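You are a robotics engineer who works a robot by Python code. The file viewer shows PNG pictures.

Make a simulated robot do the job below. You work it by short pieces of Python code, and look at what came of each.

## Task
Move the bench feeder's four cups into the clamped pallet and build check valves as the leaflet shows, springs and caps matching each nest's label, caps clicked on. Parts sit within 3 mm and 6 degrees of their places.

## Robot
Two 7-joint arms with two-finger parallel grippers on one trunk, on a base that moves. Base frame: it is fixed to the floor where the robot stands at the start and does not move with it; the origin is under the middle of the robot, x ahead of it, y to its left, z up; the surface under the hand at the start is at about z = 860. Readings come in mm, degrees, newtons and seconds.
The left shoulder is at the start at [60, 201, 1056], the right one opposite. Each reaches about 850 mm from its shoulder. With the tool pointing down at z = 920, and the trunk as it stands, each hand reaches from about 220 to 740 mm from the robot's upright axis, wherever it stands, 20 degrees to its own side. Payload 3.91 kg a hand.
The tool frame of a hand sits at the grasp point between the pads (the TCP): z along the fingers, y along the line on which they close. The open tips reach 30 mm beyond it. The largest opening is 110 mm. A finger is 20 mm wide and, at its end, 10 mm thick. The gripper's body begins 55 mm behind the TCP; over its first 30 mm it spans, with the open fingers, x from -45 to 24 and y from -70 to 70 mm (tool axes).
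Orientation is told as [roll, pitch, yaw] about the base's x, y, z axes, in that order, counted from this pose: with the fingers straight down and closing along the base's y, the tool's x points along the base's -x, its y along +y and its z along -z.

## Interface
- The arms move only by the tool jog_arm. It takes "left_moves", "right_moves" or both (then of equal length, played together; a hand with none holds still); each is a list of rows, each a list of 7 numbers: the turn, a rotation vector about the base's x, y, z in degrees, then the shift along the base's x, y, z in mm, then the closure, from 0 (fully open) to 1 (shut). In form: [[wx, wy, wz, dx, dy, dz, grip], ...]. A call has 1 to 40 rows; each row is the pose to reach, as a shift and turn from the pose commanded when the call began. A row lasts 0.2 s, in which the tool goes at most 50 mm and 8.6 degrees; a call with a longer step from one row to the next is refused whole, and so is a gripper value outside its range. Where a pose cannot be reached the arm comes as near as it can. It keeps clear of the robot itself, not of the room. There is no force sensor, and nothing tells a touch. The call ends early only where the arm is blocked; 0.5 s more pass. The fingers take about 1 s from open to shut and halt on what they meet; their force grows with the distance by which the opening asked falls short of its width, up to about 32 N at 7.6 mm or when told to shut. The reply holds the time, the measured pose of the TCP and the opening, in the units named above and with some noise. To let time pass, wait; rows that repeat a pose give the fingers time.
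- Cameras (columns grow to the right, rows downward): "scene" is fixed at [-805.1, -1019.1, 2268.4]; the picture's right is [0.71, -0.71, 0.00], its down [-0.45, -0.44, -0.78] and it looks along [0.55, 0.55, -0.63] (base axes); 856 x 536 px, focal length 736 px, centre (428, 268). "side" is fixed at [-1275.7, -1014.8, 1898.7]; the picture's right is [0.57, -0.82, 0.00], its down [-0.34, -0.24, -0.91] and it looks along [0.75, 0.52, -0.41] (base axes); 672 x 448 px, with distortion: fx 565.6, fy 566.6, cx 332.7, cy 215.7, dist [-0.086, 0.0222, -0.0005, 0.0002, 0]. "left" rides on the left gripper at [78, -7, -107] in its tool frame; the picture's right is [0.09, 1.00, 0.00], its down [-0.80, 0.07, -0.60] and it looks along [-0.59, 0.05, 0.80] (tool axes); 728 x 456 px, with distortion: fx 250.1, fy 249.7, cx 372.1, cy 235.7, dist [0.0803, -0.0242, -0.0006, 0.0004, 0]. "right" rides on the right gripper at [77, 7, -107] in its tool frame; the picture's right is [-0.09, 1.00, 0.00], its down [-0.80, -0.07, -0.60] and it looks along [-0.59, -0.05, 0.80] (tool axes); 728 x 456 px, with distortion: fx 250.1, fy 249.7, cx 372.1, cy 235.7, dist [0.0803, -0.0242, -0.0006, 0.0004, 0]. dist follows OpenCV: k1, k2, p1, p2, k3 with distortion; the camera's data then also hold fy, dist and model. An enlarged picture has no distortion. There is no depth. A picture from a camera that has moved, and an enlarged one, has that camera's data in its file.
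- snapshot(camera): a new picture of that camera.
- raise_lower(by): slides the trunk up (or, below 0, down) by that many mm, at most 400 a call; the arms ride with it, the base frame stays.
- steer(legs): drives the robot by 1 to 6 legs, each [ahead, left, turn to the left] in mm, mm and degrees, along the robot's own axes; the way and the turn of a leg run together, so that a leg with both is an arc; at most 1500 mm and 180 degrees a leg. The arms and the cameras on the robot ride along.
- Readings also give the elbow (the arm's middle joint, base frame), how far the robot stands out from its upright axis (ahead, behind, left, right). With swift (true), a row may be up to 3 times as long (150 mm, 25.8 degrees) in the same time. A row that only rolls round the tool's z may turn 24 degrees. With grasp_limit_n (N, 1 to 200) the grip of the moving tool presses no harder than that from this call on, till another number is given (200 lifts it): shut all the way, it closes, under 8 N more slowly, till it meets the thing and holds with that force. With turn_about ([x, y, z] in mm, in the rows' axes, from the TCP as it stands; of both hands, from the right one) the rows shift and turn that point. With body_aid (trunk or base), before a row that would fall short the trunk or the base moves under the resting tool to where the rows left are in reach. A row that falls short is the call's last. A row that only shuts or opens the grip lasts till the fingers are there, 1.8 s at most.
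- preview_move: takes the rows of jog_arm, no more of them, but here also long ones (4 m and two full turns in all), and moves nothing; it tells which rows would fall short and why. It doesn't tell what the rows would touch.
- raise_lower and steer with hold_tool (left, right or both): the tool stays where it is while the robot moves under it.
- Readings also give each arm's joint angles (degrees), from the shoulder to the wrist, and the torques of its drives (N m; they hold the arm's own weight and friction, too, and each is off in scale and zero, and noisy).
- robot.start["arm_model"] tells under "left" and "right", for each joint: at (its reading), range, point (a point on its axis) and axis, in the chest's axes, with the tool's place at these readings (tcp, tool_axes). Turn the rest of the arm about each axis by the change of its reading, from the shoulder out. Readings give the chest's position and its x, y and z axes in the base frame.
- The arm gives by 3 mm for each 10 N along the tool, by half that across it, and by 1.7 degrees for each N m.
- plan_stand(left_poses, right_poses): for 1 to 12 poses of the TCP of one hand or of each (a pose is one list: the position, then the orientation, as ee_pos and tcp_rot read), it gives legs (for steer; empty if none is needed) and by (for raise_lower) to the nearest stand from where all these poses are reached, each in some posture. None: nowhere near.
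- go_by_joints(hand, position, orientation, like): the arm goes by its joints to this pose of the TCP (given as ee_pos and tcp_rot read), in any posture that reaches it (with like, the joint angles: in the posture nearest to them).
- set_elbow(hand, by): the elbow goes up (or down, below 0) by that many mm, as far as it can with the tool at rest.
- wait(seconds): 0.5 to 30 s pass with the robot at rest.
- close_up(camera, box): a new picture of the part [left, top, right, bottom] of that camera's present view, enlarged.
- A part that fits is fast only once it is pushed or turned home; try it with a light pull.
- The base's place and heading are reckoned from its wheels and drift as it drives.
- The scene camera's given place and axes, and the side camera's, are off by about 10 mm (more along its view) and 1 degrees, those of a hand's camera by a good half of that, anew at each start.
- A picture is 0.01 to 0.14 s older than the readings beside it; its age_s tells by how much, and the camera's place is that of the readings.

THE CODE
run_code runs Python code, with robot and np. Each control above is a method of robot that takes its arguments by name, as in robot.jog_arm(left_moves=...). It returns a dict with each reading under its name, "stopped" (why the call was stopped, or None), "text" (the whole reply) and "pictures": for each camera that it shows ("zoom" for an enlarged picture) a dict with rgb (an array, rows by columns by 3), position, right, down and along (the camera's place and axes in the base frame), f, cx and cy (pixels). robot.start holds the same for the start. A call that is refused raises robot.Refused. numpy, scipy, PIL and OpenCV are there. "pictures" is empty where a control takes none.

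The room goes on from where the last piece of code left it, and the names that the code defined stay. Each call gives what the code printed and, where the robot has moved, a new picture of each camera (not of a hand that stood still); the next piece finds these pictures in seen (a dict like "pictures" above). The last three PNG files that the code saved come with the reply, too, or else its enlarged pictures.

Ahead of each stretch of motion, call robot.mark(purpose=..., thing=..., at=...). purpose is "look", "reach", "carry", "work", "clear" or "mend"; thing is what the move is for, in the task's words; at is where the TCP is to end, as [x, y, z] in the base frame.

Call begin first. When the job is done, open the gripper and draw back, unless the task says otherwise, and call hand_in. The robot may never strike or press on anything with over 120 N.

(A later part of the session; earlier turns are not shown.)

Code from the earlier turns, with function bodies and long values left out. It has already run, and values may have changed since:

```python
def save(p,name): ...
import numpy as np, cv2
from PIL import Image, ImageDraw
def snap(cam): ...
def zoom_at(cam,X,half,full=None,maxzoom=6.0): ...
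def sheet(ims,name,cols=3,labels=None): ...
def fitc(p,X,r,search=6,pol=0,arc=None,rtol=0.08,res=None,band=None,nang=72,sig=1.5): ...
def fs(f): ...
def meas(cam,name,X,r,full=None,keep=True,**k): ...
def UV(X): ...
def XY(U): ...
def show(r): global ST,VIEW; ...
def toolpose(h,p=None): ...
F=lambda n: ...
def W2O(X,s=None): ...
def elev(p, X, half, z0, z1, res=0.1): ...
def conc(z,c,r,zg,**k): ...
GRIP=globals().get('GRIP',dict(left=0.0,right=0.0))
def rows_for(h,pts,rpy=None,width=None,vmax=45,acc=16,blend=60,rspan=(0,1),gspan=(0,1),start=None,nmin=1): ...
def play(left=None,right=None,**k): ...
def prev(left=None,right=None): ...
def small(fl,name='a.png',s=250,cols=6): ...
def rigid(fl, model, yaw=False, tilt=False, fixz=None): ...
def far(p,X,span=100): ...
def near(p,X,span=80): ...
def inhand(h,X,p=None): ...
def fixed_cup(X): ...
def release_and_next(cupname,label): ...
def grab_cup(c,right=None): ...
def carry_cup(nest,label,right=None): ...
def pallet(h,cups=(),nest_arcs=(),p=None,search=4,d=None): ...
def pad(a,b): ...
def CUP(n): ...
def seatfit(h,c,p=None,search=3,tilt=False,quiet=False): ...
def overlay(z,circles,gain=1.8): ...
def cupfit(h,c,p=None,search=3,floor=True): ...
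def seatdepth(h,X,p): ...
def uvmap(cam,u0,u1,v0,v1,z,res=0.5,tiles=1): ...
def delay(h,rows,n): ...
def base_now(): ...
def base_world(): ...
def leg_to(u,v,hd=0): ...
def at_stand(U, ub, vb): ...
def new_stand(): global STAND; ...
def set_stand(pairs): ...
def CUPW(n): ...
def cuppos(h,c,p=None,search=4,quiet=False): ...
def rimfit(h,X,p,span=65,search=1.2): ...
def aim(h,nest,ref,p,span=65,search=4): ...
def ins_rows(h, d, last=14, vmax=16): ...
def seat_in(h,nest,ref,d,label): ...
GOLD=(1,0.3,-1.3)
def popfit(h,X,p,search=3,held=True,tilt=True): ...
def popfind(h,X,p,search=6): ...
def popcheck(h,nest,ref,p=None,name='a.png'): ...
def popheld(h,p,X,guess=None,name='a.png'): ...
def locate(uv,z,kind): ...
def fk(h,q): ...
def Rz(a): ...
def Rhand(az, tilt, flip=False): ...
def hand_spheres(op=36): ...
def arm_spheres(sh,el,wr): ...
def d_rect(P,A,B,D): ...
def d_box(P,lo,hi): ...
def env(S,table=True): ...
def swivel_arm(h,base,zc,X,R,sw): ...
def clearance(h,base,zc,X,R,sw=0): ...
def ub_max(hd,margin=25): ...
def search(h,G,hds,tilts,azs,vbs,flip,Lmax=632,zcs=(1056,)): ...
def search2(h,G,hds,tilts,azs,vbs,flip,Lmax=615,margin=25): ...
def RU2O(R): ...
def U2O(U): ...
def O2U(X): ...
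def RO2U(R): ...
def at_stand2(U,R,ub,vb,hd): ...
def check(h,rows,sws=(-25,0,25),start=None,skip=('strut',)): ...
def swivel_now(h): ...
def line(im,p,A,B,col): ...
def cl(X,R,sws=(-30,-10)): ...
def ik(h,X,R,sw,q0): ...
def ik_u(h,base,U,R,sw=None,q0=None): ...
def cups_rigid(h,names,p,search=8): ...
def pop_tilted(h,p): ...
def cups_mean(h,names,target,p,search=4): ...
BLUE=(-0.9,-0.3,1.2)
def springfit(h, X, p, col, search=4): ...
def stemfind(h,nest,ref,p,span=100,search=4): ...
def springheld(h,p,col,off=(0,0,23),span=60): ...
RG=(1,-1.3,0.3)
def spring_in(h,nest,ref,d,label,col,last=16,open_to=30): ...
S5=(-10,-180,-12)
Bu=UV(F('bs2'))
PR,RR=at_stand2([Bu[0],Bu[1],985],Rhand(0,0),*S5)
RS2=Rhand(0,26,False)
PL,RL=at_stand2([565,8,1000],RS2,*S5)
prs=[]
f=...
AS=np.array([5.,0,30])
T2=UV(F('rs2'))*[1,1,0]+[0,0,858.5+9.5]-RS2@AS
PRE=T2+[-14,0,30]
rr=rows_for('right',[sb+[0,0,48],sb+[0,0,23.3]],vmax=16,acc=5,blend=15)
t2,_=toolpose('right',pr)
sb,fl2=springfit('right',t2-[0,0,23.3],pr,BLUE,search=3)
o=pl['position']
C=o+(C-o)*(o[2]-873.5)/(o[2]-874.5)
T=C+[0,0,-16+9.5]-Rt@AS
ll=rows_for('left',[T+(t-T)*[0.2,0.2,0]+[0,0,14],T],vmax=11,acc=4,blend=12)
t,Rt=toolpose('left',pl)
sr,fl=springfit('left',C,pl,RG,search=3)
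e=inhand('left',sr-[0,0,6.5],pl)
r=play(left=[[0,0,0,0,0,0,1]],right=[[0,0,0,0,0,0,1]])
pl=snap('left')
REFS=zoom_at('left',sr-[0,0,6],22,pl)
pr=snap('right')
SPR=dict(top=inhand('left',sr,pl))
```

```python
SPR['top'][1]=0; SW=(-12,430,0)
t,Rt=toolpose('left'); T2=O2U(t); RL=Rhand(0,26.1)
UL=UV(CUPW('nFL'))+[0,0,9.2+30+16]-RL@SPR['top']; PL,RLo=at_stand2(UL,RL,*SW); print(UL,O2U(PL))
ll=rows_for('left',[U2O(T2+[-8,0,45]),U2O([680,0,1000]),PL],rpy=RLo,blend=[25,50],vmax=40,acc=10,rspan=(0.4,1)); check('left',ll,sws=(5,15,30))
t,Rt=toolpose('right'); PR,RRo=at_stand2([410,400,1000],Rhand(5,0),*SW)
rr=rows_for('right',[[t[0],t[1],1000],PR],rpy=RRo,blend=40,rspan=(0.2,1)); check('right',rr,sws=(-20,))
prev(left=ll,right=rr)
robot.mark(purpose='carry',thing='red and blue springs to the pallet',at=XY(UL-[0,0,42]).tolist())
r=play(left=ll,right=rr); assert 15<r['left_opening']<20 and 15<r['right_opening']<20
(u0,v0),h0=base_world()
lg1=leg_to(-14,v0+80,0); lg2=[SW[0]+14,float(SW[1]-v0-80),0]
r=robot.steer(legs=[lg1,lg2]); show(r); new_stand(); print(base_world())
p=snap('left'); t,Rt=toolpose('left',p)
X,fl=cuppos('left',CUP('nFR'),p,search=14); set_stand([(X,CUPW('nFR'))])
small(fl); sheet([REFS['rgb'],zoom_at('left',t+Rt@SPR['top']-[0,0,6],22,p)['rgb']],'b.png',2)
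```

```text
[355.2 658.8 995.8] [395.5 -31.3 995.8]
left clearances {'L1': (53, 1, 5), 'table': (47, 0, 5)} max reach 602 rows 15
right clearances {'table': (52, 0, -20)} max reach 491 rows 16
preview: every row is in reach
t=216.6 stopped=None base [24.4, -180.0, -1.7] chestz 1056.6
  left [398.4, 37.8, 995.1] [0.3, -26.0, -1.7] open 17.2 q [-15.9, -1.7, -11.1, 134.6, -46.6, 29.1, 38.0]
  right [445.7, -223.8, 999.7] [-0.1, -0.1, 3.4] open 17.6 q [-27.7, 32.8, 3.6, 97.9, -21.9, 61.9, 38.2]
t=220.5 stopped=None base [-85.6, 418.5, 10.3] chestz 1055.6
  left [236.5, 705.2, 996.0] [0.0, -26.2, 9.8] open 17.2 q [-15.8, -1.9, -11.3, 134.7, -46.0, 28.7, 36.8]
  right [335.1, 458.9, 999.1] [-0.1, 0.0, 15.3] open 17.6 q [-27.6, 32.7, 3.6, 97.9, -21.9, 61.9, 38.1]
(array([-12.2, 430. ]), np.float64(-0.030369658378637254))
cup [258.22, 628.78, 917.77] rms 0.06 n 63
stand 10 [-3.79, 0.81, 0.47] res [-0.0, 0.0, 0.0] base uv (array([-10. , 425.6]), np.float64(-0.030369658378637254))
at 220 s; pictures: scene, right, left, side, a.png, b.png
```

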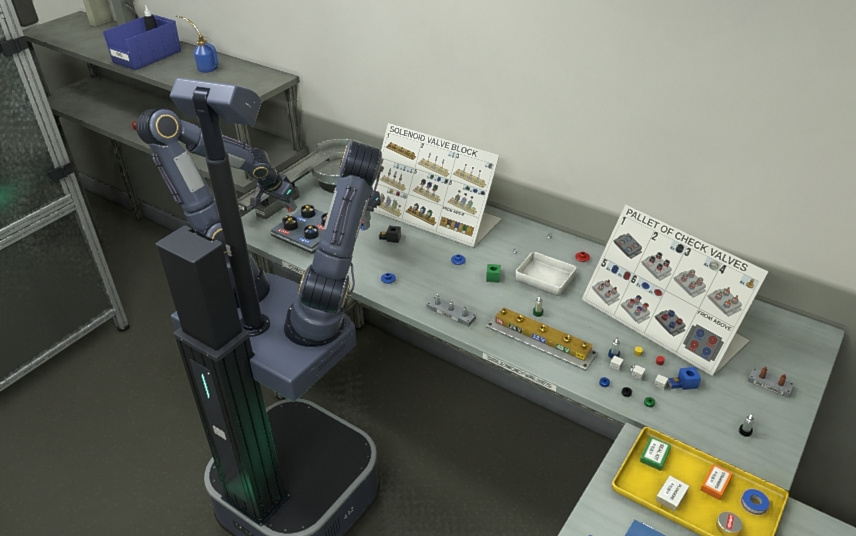

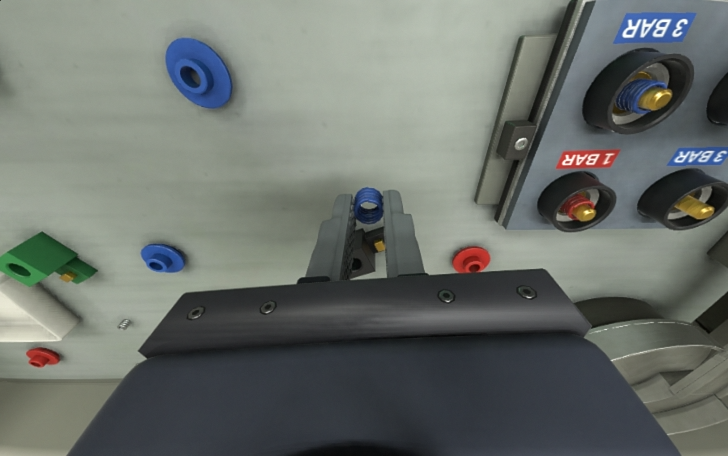

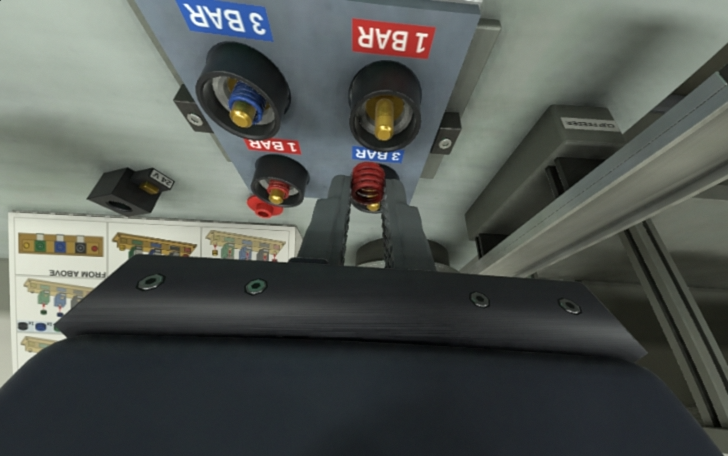

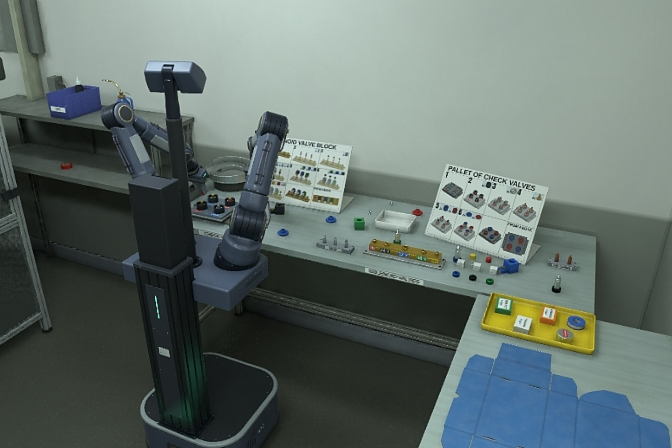

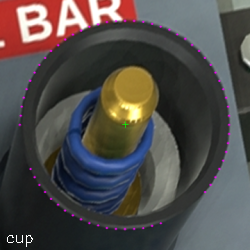

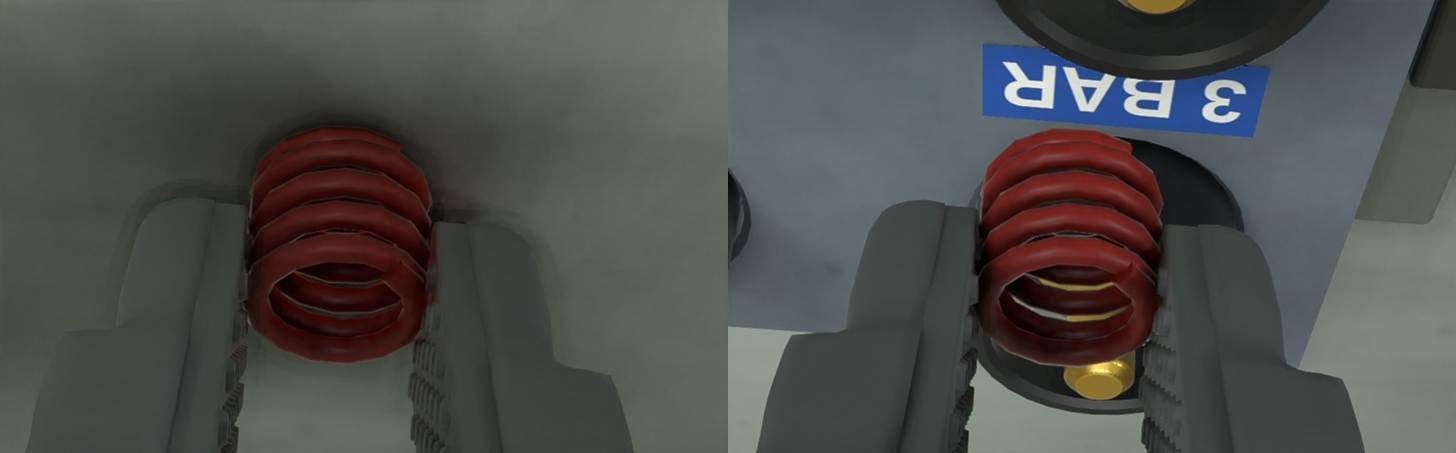

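```python
def stemtop(h,nest,p,search=4):
    X,fl=cuppos(h,CUP(nest),p,search=search); z=zoom_at(h,X+[0,0,5],16,p); a=near(p,X,0)[0]
    f=fitc(z,X+[0,0,9.2],3.9,pol=0,search=2.5,rtol=0.1); f['name']='flat'
    f2=fitc(z,X+[0,0,7.2],5.92,pol=GOLD,search=2.5,rtol=0.0,arc=[(a+75,a+130),(a-130,a-75)]); f2['name']='shoulder'
    print('flat',np.round(f['C']-X,2).tolist(),round(f['r'],2),'shoulder',np.round(f2['C']-X,2).tolist()); return X,f,f2,fl+[f,f2]
X,f,f2,fl=stemtop('left','nFL',p); B=t+Rt@SPR['top']; print('d flat',f['C']-B,'d shoulder',f2['C']-B)
small(fl)
pr=snap('right'); sheet([zoom_at('right',CUP(n),28,pr)['rgb'] for n in('nFR','nBR')],'b.png',2)
```

```text
cup [241.95, 716.77, 917.63] rms 0.05 n 65
flat [0.39, -0.43, 9.2] 4.02 shoulder [0.11, -0.5, 7.2]
d flat [ -3.4   8.  -45.3] d shoulder [ -3.7   7.9 -47.3]
at 220 s; pictures: a.png, b.png
```

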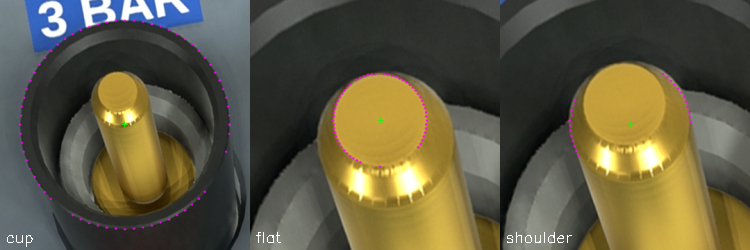

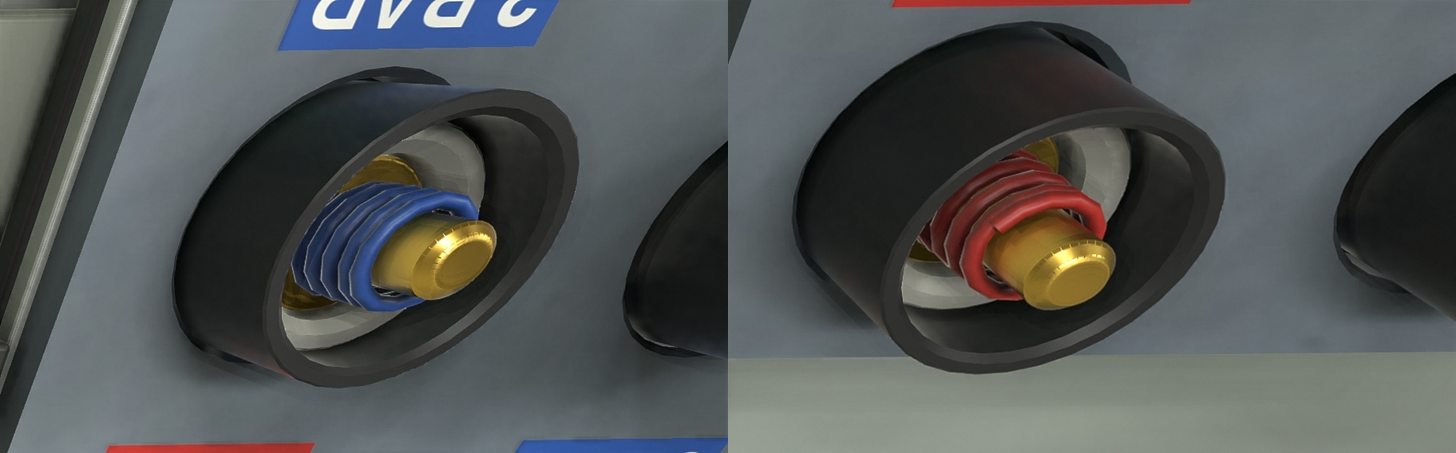

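```python
d=np.array([-3.5,8.0,-25.0])
r=play(left=ins_rows('left',d,last=4))
p=snap('left'); t,Rt=toolpose('left',p); B=t+Rt@SPR['top']
X,G,fl=aim('left','nFL','nFR',p,span=100); S=X+[0.3,-0.45,9.2]; print('d',S-B)
z=zoom_at('left',X+[0,0,12],28,p)
Image.fromarray(overlay(z,[(B,9.23,(0,255,255)),(B-[0,0,14.5],9.23,(0,255,0)),(S-[0,0,2],5.92,(255,0,255)),(X+[0,0,.9],22.88,(255,255,0))],1.5)).save('a.png')
```

```text
t=222.1 stopped=None base [-85.5, 418.3, 10.3] chestz 1055.6
  left [231.7, 714.1, 970.5] [0.0, -26.2, 9.9] open 17.2 q [-13.2, 1.3, -13.6, 137.0, -52.3, 22.1, 40.4]
  right [336.1, 459.0, 1000.1] [-0.1, 0.0, 15.4] open 17.6 q [-27.6, 32.7, 3.6, 97.9, -21.9, 61.9, 38.2]
cup [257.88, 627.98, 917.4] rms 0.08 n 52
rim C=[241.5, 715.78, 918.33] r=22.88 rms=0.05 n=34
target by neighbour [241.84, 714.48, 917.43] diff [-0.34, 1.29, 0.0]
d [ -0.1  -0.8 -19.4]
at 222 s; pictures: scene, left, side, a.png
```

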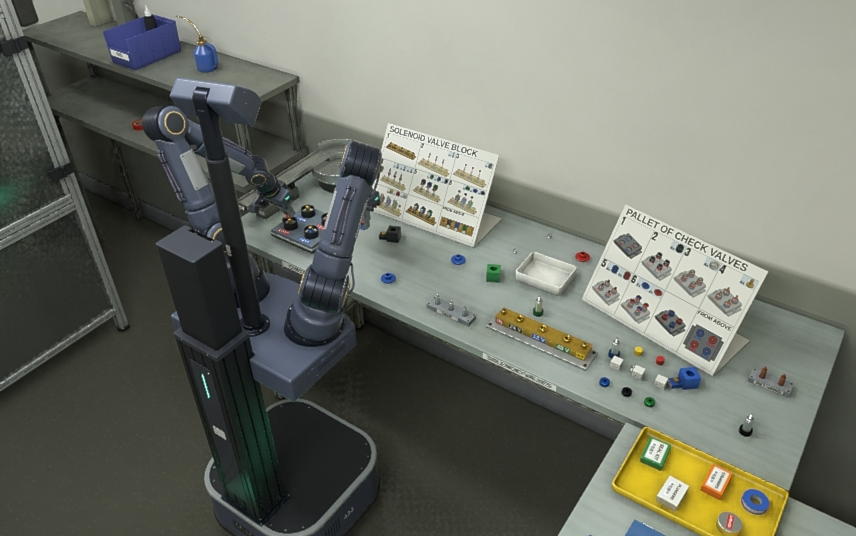

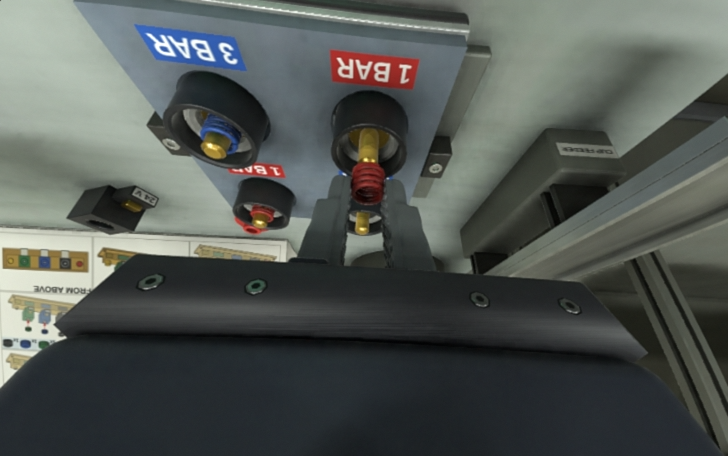

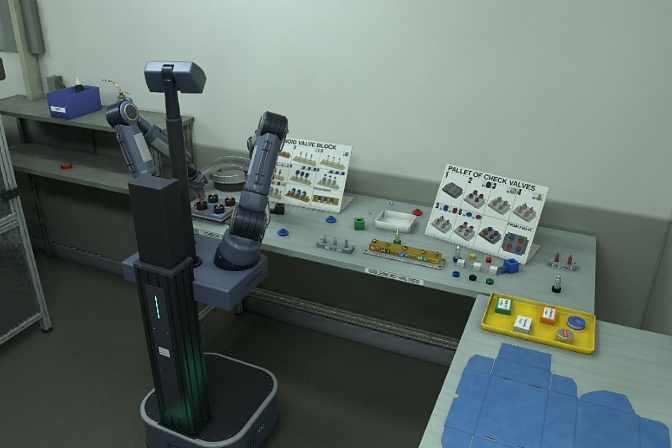

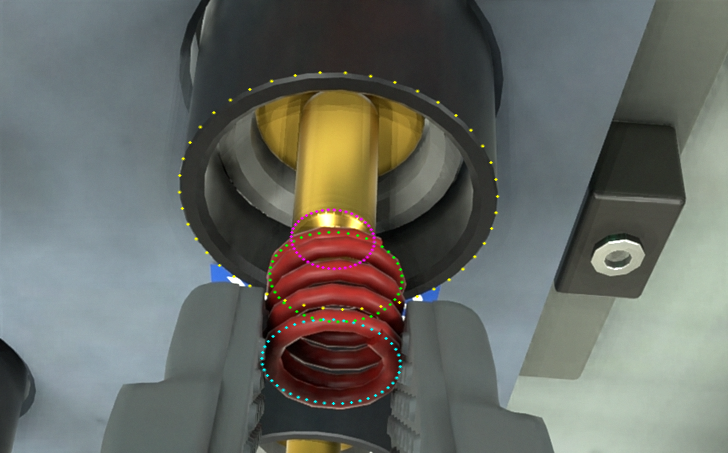

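```python
TZ=t[2]-X[2]-16.6
spring_in('left','nFL','nFR',np.array([-0.1,-0.8,-16.6]),'second red spring on its poppet',RG,last=13)
```

```text
t=223.3 stopped=None base [-85.5, 418.3, 10.3] chestz 1055.6
  left [232.5, 714.2, 954.5] [-0.1, -26.2, 9.9] open 17.2 q [-13.0, 4.5, -15.0, 138.3, -60.1, 18.3, 48.1]
  right [336.2, 459.0, 1000.0] [-0.1, 0.0, 15.4] open 17.6 q [-27.6, 32.7, 3.6, 97.9, -21.9, 61.9, 38.2]
cup [258.5, 628.45, 918.12] rms 0.07 n 51
rim C=[242.88, 716.02, 919.05] r=22.88 rms=0.06 n=19
target by neighbour [242.46, 714.96, 918.15] diff [0.42, 1.06, 0.0]
cup in tool [ 6.4  0.7 36.7]
t=224.1 stopped=None base [-85.5, 418.3, 10.3] chestz 1055.6
  left [232.6, 714.2, 954.8] [0.0, -26.1, 9.9] open 30.4 q [-12.9, 4.4, -14.9, 138.2, -59.7, 18.4, 47.7]
  right [336.2, 459.0, 1000.1] [-0.1, 0.0, 15.4] open 17.6 q [-27.6, 32.7, 3.6, 97.9, -21.9, 61.9, 38.2]
cup [258.43, 628.44, 918.06] rms 0.05 n 49
rim C=[241.97, 715.93, 918.98] r=22.88 rms=0.06 n=25
target by neighbour [242.39, 714.95, 918.08] diff [-0.42, 0.98, 0.0]
at 224 s; pictures: scene, left, side, a.png
```

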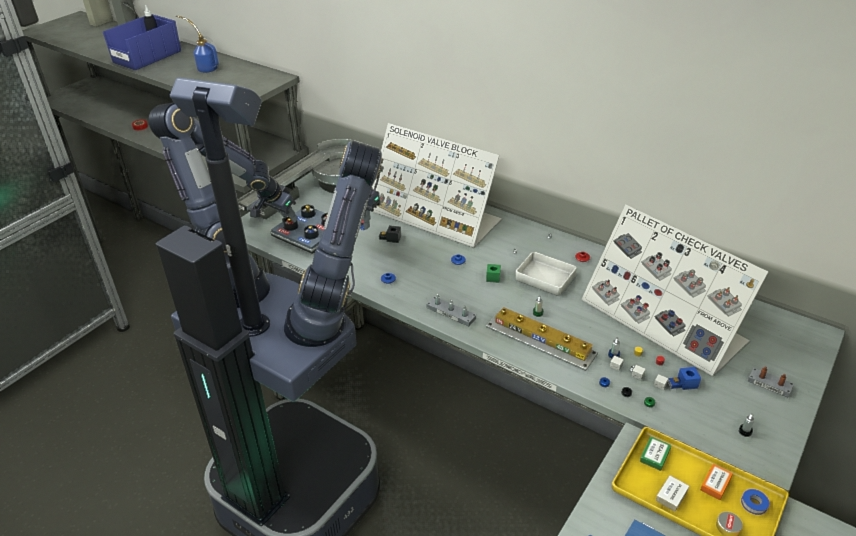

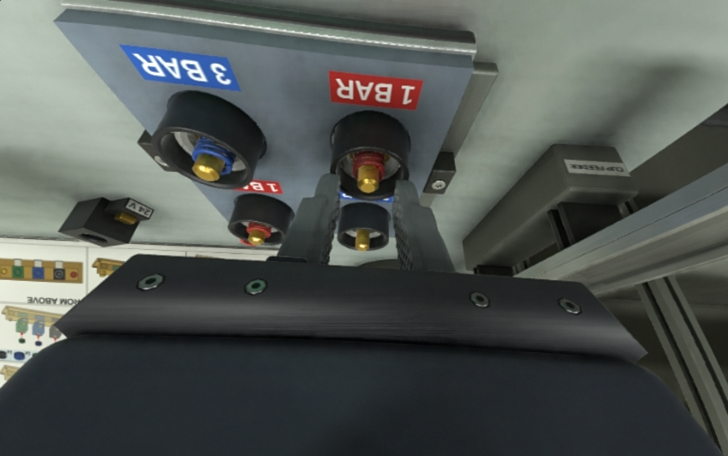

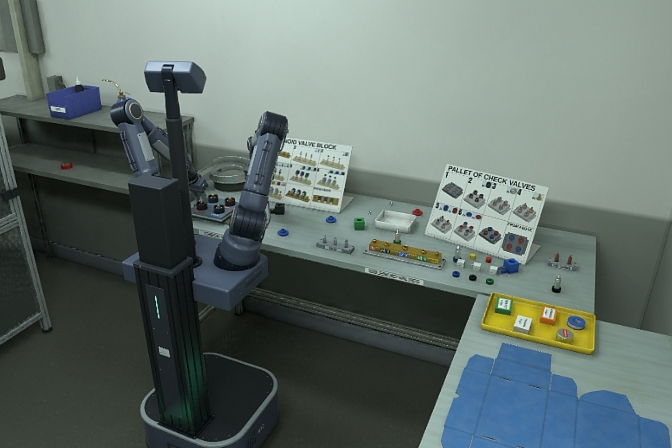

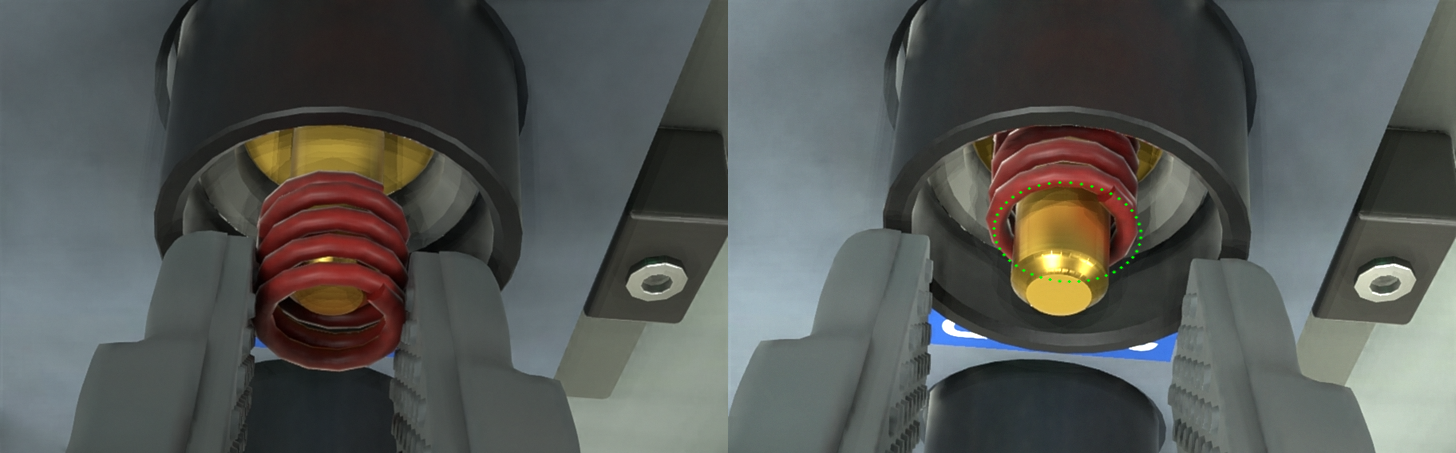

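```python
t,Rt=toolpose('left')
ll=rows_for('left',[[t[0],t[1],1035],U2O([400,845,1040])],rpy=RU2O(Rhand(0,0)),blend=45,width=48,rspan=(0.15,1),gspan=(0.3,0.8))
t,Rt=toolpose('right'); H=CUP('nBL')+[0,0.8,9+10+39]
rr=rows_for('right',[[H[0],H[1],t[2]],H],rpy=RU2O(Rhand(8,0)),blend=25); rr=delay('right',rr,3)
prev(left=ll,right=rr)
robot.mark(purpose='carry',thing='second blue spring to the back-left poppet',at=(H-[0,0,24]).tolist())
r=play(left=ll,right=rr)
p=snap('right'); t,Rt=toolpose('right',p)
S,X,fl=stemfind('right','nBL','nBR',p); B,f2=springheld('right',p,BLUE)
d=np.r_[(S-B)[:2],X[2]+0.9+3.6+30-t[2]]; print(d,'spring bottom over stem top',B[2]-1.3-X[2]-9.2)
small(fl+f2)
```

```text
preview: every row is in reach
t=226.9 stopped=None base [-85.5, 418.3, 10.3] chestz 1056.3
  left [242.4, 904.3, 1039.7] [-0.1, 0.2, 9.8] open 47.8 q [1.1, 13.8, -25.6, 91.5, -13.3, 67.8, -21.9]
  right [324.8, 730.9, 975.9] [0.1, 0.2, 18.0] open 17.6 q [-46.6, 72.9, 6.1, 42.4, -19.0, 81.0, 47.0]
cup [341.44, 643.18, 915.86] rms 0.06 n 62
rim C=[324.12, 730.59, 916.78] r=22.88 rms=0.04 n=23
target by neighbour [325.4, 729.78, 915.88] diff [-1.28, 0.81, 0.0]
poppet rel cup [1.03, -0.25, -17.3] rms 0.05 n 32
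spring top [-0.23, -0.17, 0.0] bottom [0.01, -0.39, -14.5] 0.09 0.1
[ -0.2  -0.5 -24.4] spring bottom over stem top 10.90558440048203
at 227 s; pictures: scene, right, left, side, a.png
```

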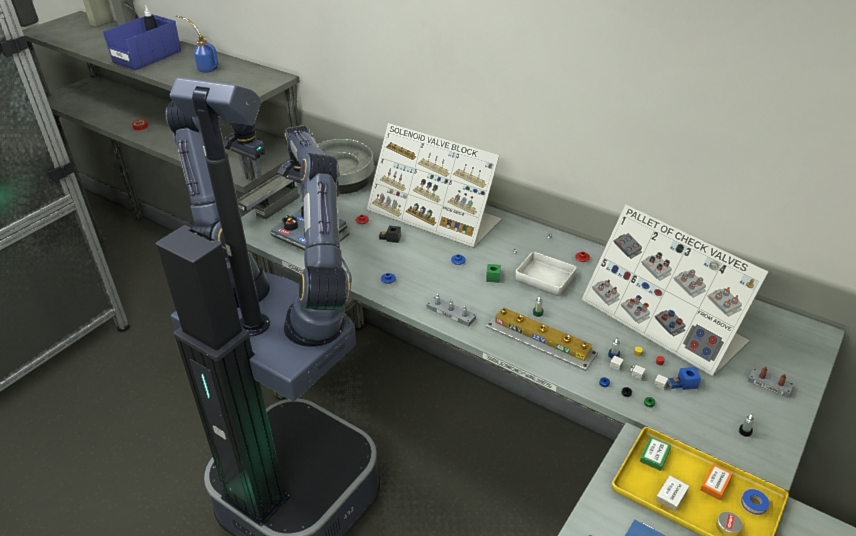

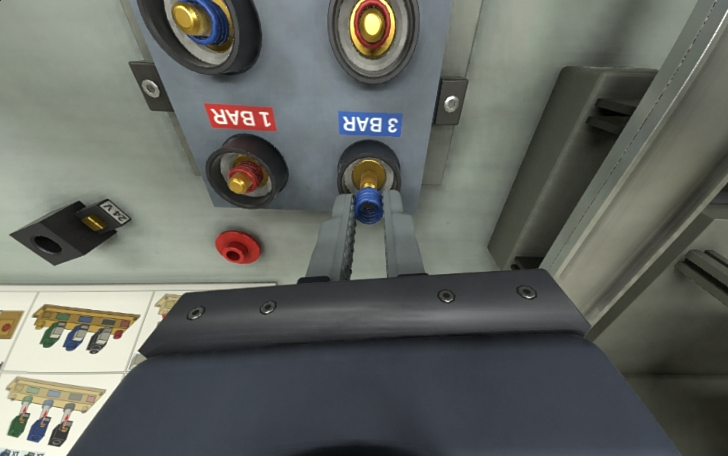

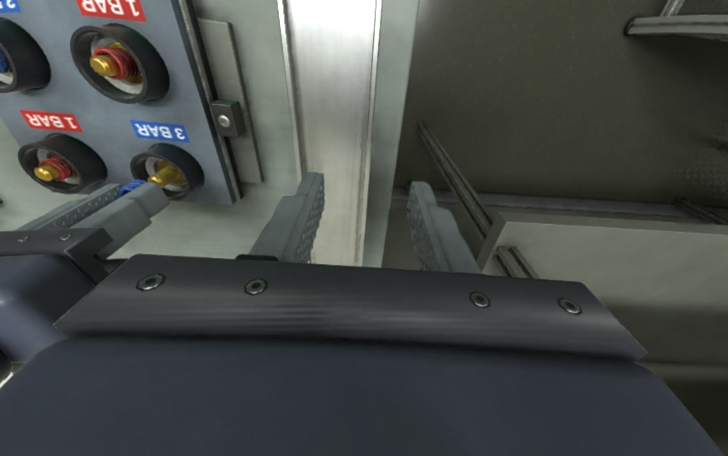

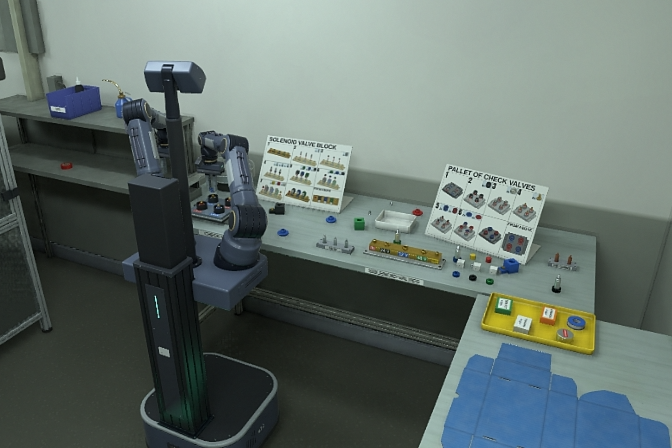

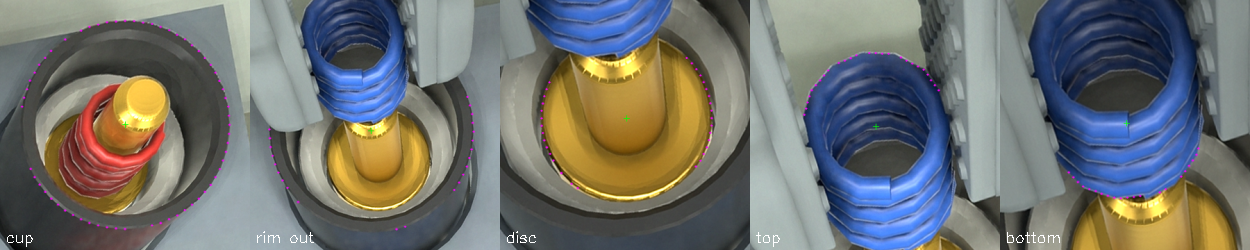

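```python
print('clock', ST['clock'], GRIP)
p=snap('right'); t2,_=toolpose('right',p); print(t2,t,d)
assert np.linalg.norm(t2-t)<0.5
TZ=34.5
spring_in('right','nBL','nBR',d,'second blue spring on its poppet',BLUE)
```

```text
clock 226.9 {'left': 0.5636363636363637, 'right': 1.0}
[325.4 731.3 974.8] [325.4 731.3 974.8] [ -0.2  -0.5 -24.4]
t=228.7 stopped=None base [-85.5, 418.3, 10.3] chestz 1056.3
  left [242.4, 904.5, 1039.6] [-0.1, 0.2, 9.9] open 47.8 q [1.1, 13.8, -25.6, 91.4, -13.2, 67.8, -21.9]
  right [325.0, 730.2, 949.6] [0.0, 0.2, 18.0] open 17.6 q [-46.0, 74.0, 5.7, 44.8, -19.2, 77.4, 47.3]
cup [342.27, 644.98, 916.84] rms 0.05 n 61
rim C=[325.14, 732.38, 917.76] r=22.88 rms=0.04 n=24
target by neighbour [326.24, 731.58, 916.86] diff [-1.1, 0.79, 0.0]
cup in tool [ 1.3  0.4 33.6]
t=229.8 stopped=None base [-85.5, 418.3, 10.3] chestz 1056.3
  left [242.4, 904.6, 1039.6] [-0.1, 0.2, 9.9] open 47.8 q [1.1, 13.8, -25.6, 91.4, -13.2, 67.8, -21.9]
  right [324.5, 730.0, 949.8] [-0.1, 0.0, 18.6] open 29.6 q [-46.0, 74.0, 5.8, 44.9, -19.2, 77.5, 46.9]
cup [342.03, 643.54, 915.95] rms 0.06 n 63
rim C=[324.97, 730.87, 916.87] r=22.88 rms=0.04 n=22
target by neighbour [326.0, 730.15, 915.97] diff [-1.03, 0.73, 0.0]
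at 230 s; pictures: scene, right, side, a.png
```

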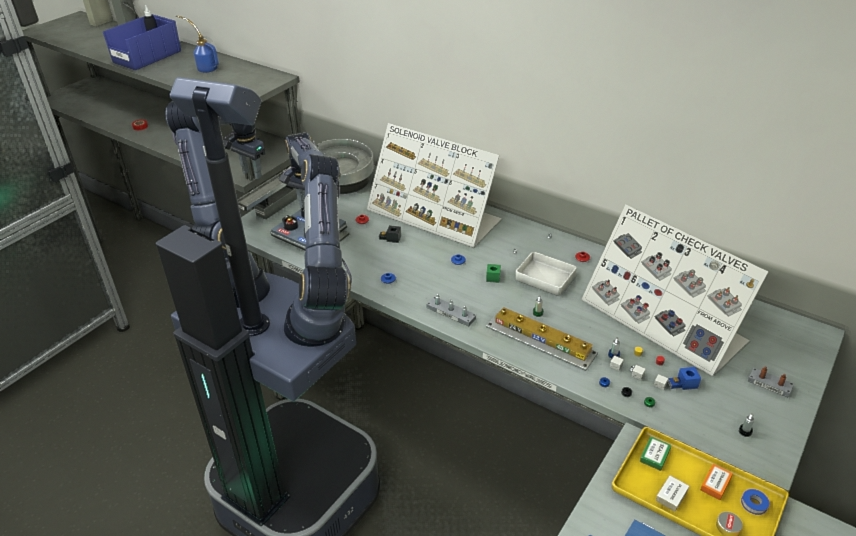

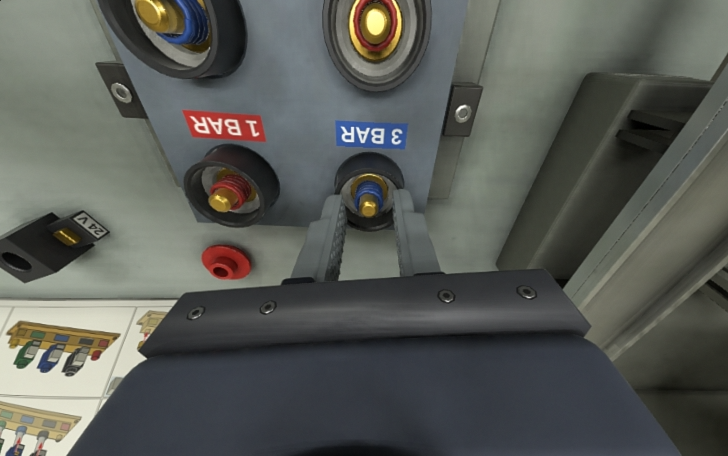

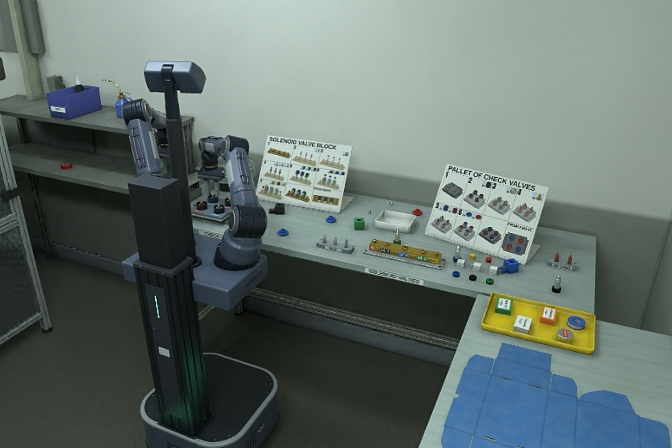

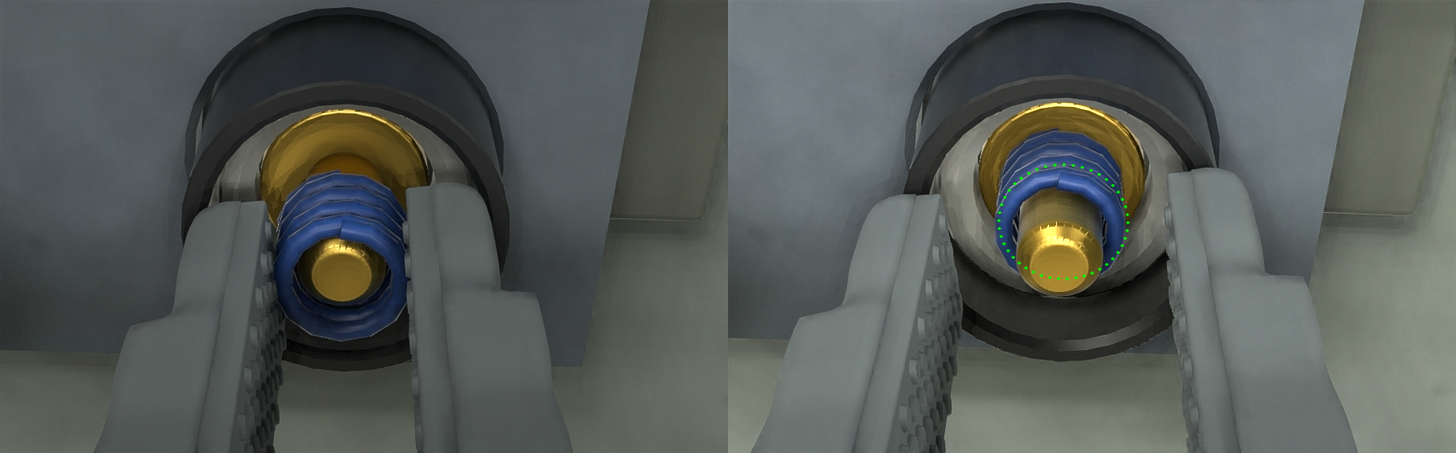

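```python
p=snap('right'); X=W2O(F('rc1')); z=zoom_at('right',X-[0,0,8],30,p)
f=fitc(z,X,6.9,pol=-1,search=6,rtol=0.04); c=f['C']; print(fs(f))
v=[f,conc(z,c,11.0,878,search=1.5,rtol=.06,pol=0,arc=far(p,c,80)),conc(z,c,11.0,868.5,search=3,rtol=.04,pol=0,arc=near(p,c,70)),
   conc(z,c,22.7,867,search=3,rtol=.04,pol=RG,arc=[(far(p,c,0)[0]-100,far(p,c,0)[0]-35),(far(p,c,0)[0]+35,far(p,c,0)[0]+100)]),conc(z,c,22.7,863.5,search=3,rtol=.03,pol=RG,arc=near(p,c,70))]
small(v,'a.png')
sd_=snap('side'); ims=[elev(zoom_at('side',F(n)-[0,0,10],30,sd_),F(n),30,845,892,0.12) for n in('bc1','rc2')]
ims.append(np.asarray(z['rgb']).astype(np.uint8)); sheet(ims,'b.png',3)
```

```text
C=[454.68, 610.3, 878.9] r=6.89 rms=0.03 n=72
  z=878.2 r=10.92 off=0.00 rms=0.05
  z=867.9 r=10.90 off=0.02 rms=0.04
  z=867.1 r=22.79 off=0.02 rms=0.05
  z=863.3 r=22.49 off=0.03 rms=0.13
at 230 s; pictures: a.png
```

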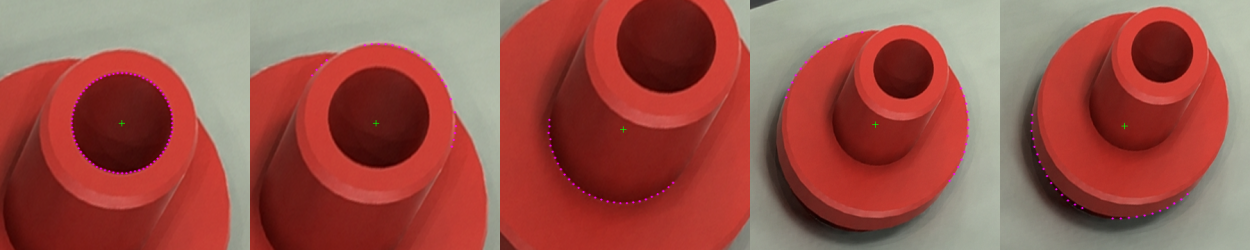

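```python
src19=r'''
def capfind(h,X,p,search=6):
    X=np.array(X,float); z=zoom_at(h,X-[0,0,6],22+search,p)
    f=fitc(z,X,6.9,pol=-1,search=search,rtol=0.03); f['name']='hole'; c=f['C']; a=far(p,c,0)[0]
    f2=fitc(z,c-[0,0,0.7],10.92,pol=0,search=0.6,rtol=0.015,band=0.35,arc=(a-100,a+100)); f2['name']='boss'
    f3=fitc(z,c-[0,0,11.8],22.79,pol=0,search=0.9,rtol=0.015,band=0.4,arc=(a-110,a+110)); f3['name']='disc'
    fl=[f,f2,f3]; T,v,sd=rigid(fl,[(X,6.9),(X-[0,0,.7],10.92),(X-[0,0,11.8],22.79)]); c=T(X)
    print('cap',np.round(c,2).tolist(),'in tool',np.round(inhand(h,c,p),2).tolist(),[(round(q['rms'],2),q['n']) for q in fl]); return c,fl
'''
exec(src19)
t,Rt=toolpose('right'); X=W2O(F('bc1'))
rr=rows_for('right',[[t[0],t[1],1000],X+[0,0,115],X+[0,0,55]],rpy=RU2O(Rhand(5,0)),blend=[40,45],width=44,gspan=(0.2,0.6))
t,Rt=toolpose('left'); X=W2O(F('rc1'))
ll=rows_for('left',[X+[-8,0,125],X+[0,0,55]],rpy=RU2O(Rhand(0,0)),blend=45,width=44); ll=delay('left',ll,4)
prev(left=ll,right=rr); check('left',ll,sws=(0,20))
robot.mark(purpose='reach',thing='first red cap and first blue cap',at=(X+[0,0,22.5]).tolist())
r=play(left=ll,right=rr)
pl=snap('left'); pr=snap('right')
cl_,f1=capfind('left',W2O(F('rc1')),pl); cr_,f2=capfind('right',W2O(F('bc1')),pr); small(f1+f2)
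```

```text
preview: every row is in reach
left clearances {} max reach 527 rows 16
t=234.2 stopped=None base [-85.5, 418.3, 10.3] chestz 1056.8
  left [455.1, 608.4, 934.1] [0.2, -0.4, 10.6] open 43.7 q [-23.2, 51.4, -15.4, 73.2, -9.0, 60.9, 18.0]
  right [301.1, 317.5, 934.7] [0.1, 0.0, 15.5] open 43.5 q [-14.6, 20.9, -3.4, 122.1, -26.8, 44.3, 26.6]
cap [454.14, 610.13, 879.68] in tool [1.38, 1.74, 55.19] [(0.03, 71), (0.03, 41), (0.05, 44)]
cap [303.42, 317.09, 880.59] in tool [-0.66, -0.89, 55.86] [(0.02, 72), (0.03, 41), (0.04, 37)]
at 234 s; pictures: scene, right, left, side, a.png
```

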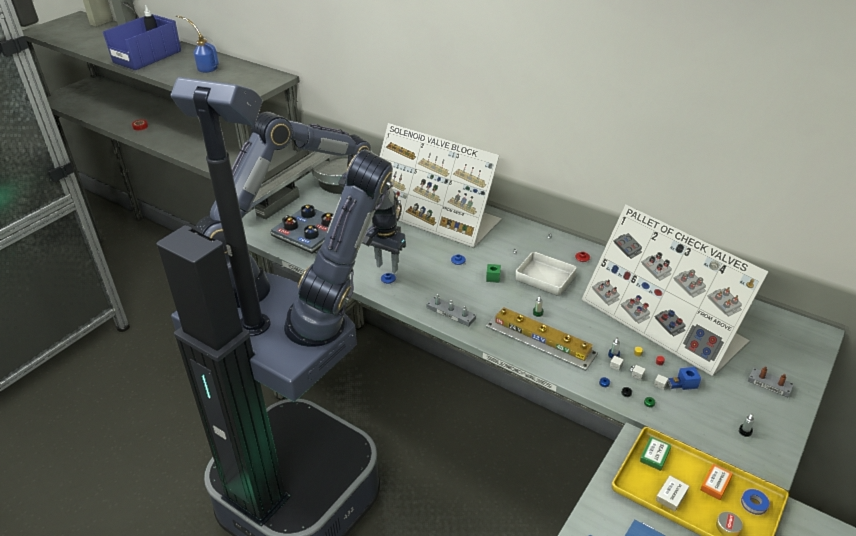

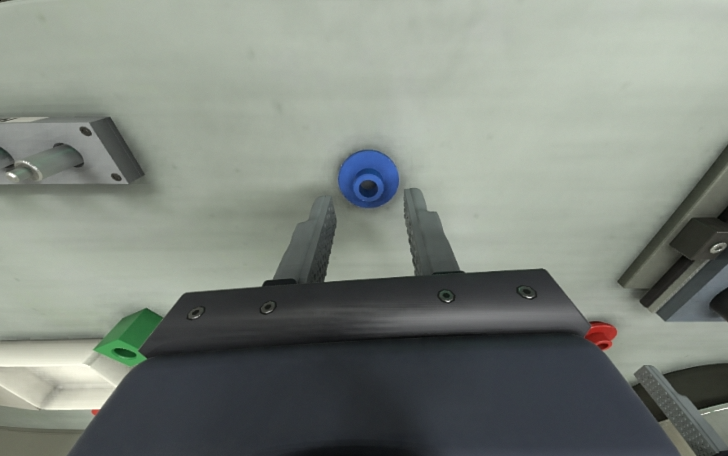

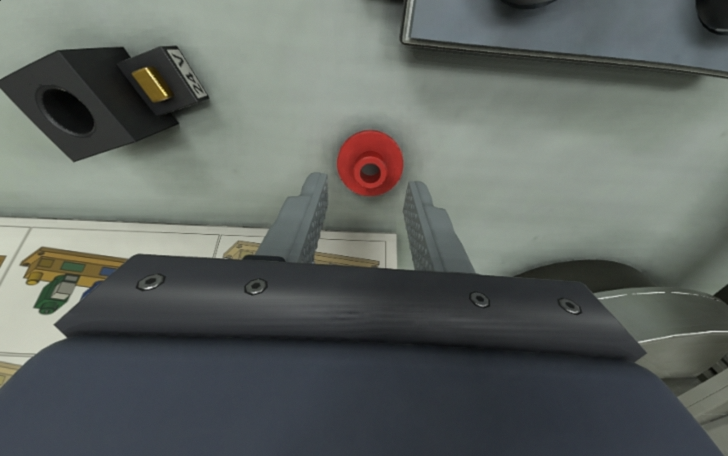

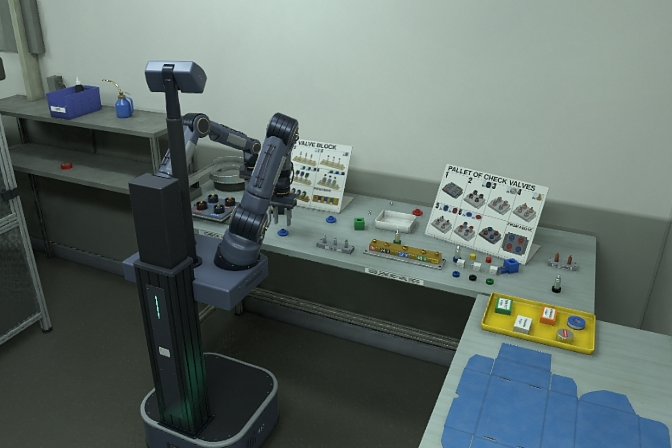

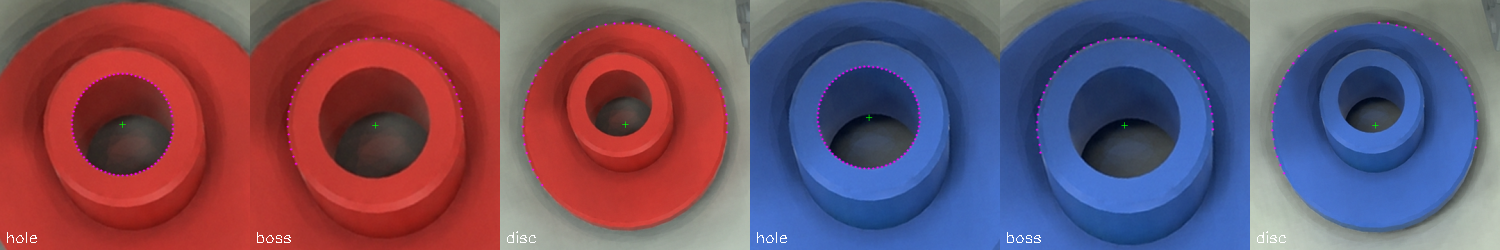

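```python
import inspect
pl=snap('left'); pr=snap('right')
tl,Rl=toolpose('left',pl); tr,Rr=toolpose('right',pr)
print(tl,tr); print(np.round(Rl,3)); print(np.round(Rr,3))
cl2,fl=capfind('left',cl_,pl,search=3); cr2,fr=capfind('right',cr_,pr,search=3)
print(cl_,cl2,cl2-tl); print(cr_,cr2,cr2-tr)
print(GRIP)
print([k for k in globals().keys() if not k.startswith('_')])
small(fl+fr,'a.png')
from PIL import Image
Image.fromarray(np.hstack([pl['rgb'],pr['rgb']]).astype(np.uint8)).save('b.png')
```

```text
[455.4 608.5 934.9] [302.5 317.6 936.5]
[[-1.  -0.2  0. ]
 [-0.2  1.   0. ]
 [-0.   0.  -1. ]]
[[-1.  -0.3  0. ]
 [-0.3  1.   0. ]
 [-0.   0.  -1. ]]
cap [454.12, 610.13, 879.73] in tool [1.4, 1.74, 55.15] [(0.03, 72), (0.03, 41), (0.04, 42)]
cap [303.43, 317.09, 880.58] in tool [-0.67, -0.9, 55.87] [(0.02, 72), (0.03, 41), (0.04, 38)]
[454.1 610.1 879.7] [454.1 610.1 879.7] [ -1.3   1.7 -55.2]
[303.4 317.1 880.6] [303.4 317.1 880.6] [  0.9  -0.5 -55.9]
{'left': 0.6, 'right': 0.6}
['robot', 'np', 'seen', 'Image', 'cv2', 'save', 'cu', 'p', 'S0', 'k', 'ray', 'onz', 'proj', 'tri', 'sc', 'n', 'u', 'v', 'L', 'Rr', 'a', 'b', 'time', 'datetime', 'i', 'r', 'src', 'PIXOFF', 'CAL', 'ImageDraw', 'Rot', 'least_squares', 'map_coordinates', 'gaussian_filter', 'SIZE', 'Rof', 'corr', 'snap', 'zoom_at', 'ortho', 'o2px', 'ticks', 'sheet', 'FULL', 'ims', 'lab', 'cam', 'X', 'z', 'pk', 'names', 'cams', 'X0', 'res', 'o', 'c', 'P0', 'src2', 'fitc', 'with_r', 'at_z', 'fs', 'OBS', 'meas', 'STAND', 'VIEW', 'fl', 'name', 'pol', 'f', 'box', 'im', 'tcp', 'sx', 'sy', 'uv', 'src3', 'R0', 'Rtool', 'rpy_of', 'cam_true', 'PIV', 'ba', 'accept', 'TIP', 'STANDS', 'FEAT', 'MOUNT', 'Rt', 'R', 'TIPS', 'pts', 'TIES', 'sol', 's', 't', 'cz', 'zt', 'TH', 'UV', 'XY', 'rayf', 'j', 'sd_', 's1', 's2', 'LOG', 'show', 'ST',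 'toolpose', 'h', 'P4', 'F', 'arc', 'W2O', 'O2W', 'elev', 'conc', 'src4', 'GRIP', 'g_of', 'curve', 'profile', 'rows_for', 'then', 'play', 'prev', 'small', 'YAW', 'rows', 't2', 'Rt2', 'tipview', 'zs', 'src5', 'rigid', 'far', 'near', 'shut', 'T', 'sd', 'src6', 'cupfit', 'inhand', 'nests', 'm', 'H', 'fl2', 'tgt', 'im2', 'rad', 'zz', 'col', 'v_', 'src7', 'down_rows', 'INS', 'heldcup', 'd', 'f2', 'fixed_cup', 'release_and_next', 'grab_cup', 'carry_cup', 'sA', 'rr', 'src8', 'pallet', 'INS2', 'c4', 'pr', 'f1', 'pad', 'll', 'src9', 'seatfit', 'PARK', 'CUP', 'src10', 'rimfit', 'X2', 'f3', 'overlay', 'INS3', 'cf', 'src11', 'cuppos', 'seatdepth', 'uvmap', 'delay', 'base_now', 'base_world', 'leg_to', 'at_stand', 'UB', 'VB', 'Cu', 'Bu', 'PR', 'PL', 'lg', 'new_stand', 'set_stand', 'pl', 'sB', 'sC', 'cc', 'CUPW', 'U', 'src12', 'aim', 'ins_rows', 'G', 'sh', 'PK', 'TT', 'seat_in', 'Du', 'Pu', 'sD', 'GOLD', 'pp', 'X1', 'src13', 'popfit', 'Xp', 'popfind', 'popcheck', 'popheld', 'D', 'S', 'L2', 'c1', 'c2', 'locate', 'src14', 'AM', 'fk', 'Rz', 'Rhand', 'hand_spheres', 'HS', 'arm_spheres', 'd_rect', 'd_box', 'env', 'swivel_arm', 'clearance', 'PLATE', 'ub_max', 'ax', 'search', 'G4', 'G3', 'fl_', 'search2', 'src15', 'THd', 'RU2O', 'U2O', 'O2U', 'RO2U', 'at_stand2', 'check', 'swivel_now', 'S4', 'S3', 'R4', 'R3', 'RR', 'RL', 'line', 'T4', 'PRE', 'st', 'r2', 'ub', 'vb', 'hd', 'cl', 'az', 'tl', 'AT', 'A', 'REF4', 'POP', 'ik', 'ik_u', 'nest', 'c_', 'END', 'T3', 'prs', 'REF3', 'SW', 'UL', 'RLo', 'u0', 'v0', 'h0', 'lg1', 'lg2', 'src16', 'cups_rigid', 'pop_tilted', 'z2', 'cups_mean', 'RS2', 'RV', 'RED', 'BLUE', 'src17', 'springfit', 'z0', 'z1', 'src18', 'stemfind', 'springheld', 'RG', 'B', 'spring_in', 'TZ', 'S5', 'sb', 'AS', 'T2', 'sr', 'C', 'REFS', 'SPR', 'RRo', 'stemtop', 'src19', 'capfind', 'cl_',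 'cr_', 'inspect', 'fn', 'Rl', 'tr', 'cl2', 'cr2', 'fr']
at 234 s; pictures: a.png, b.png
```

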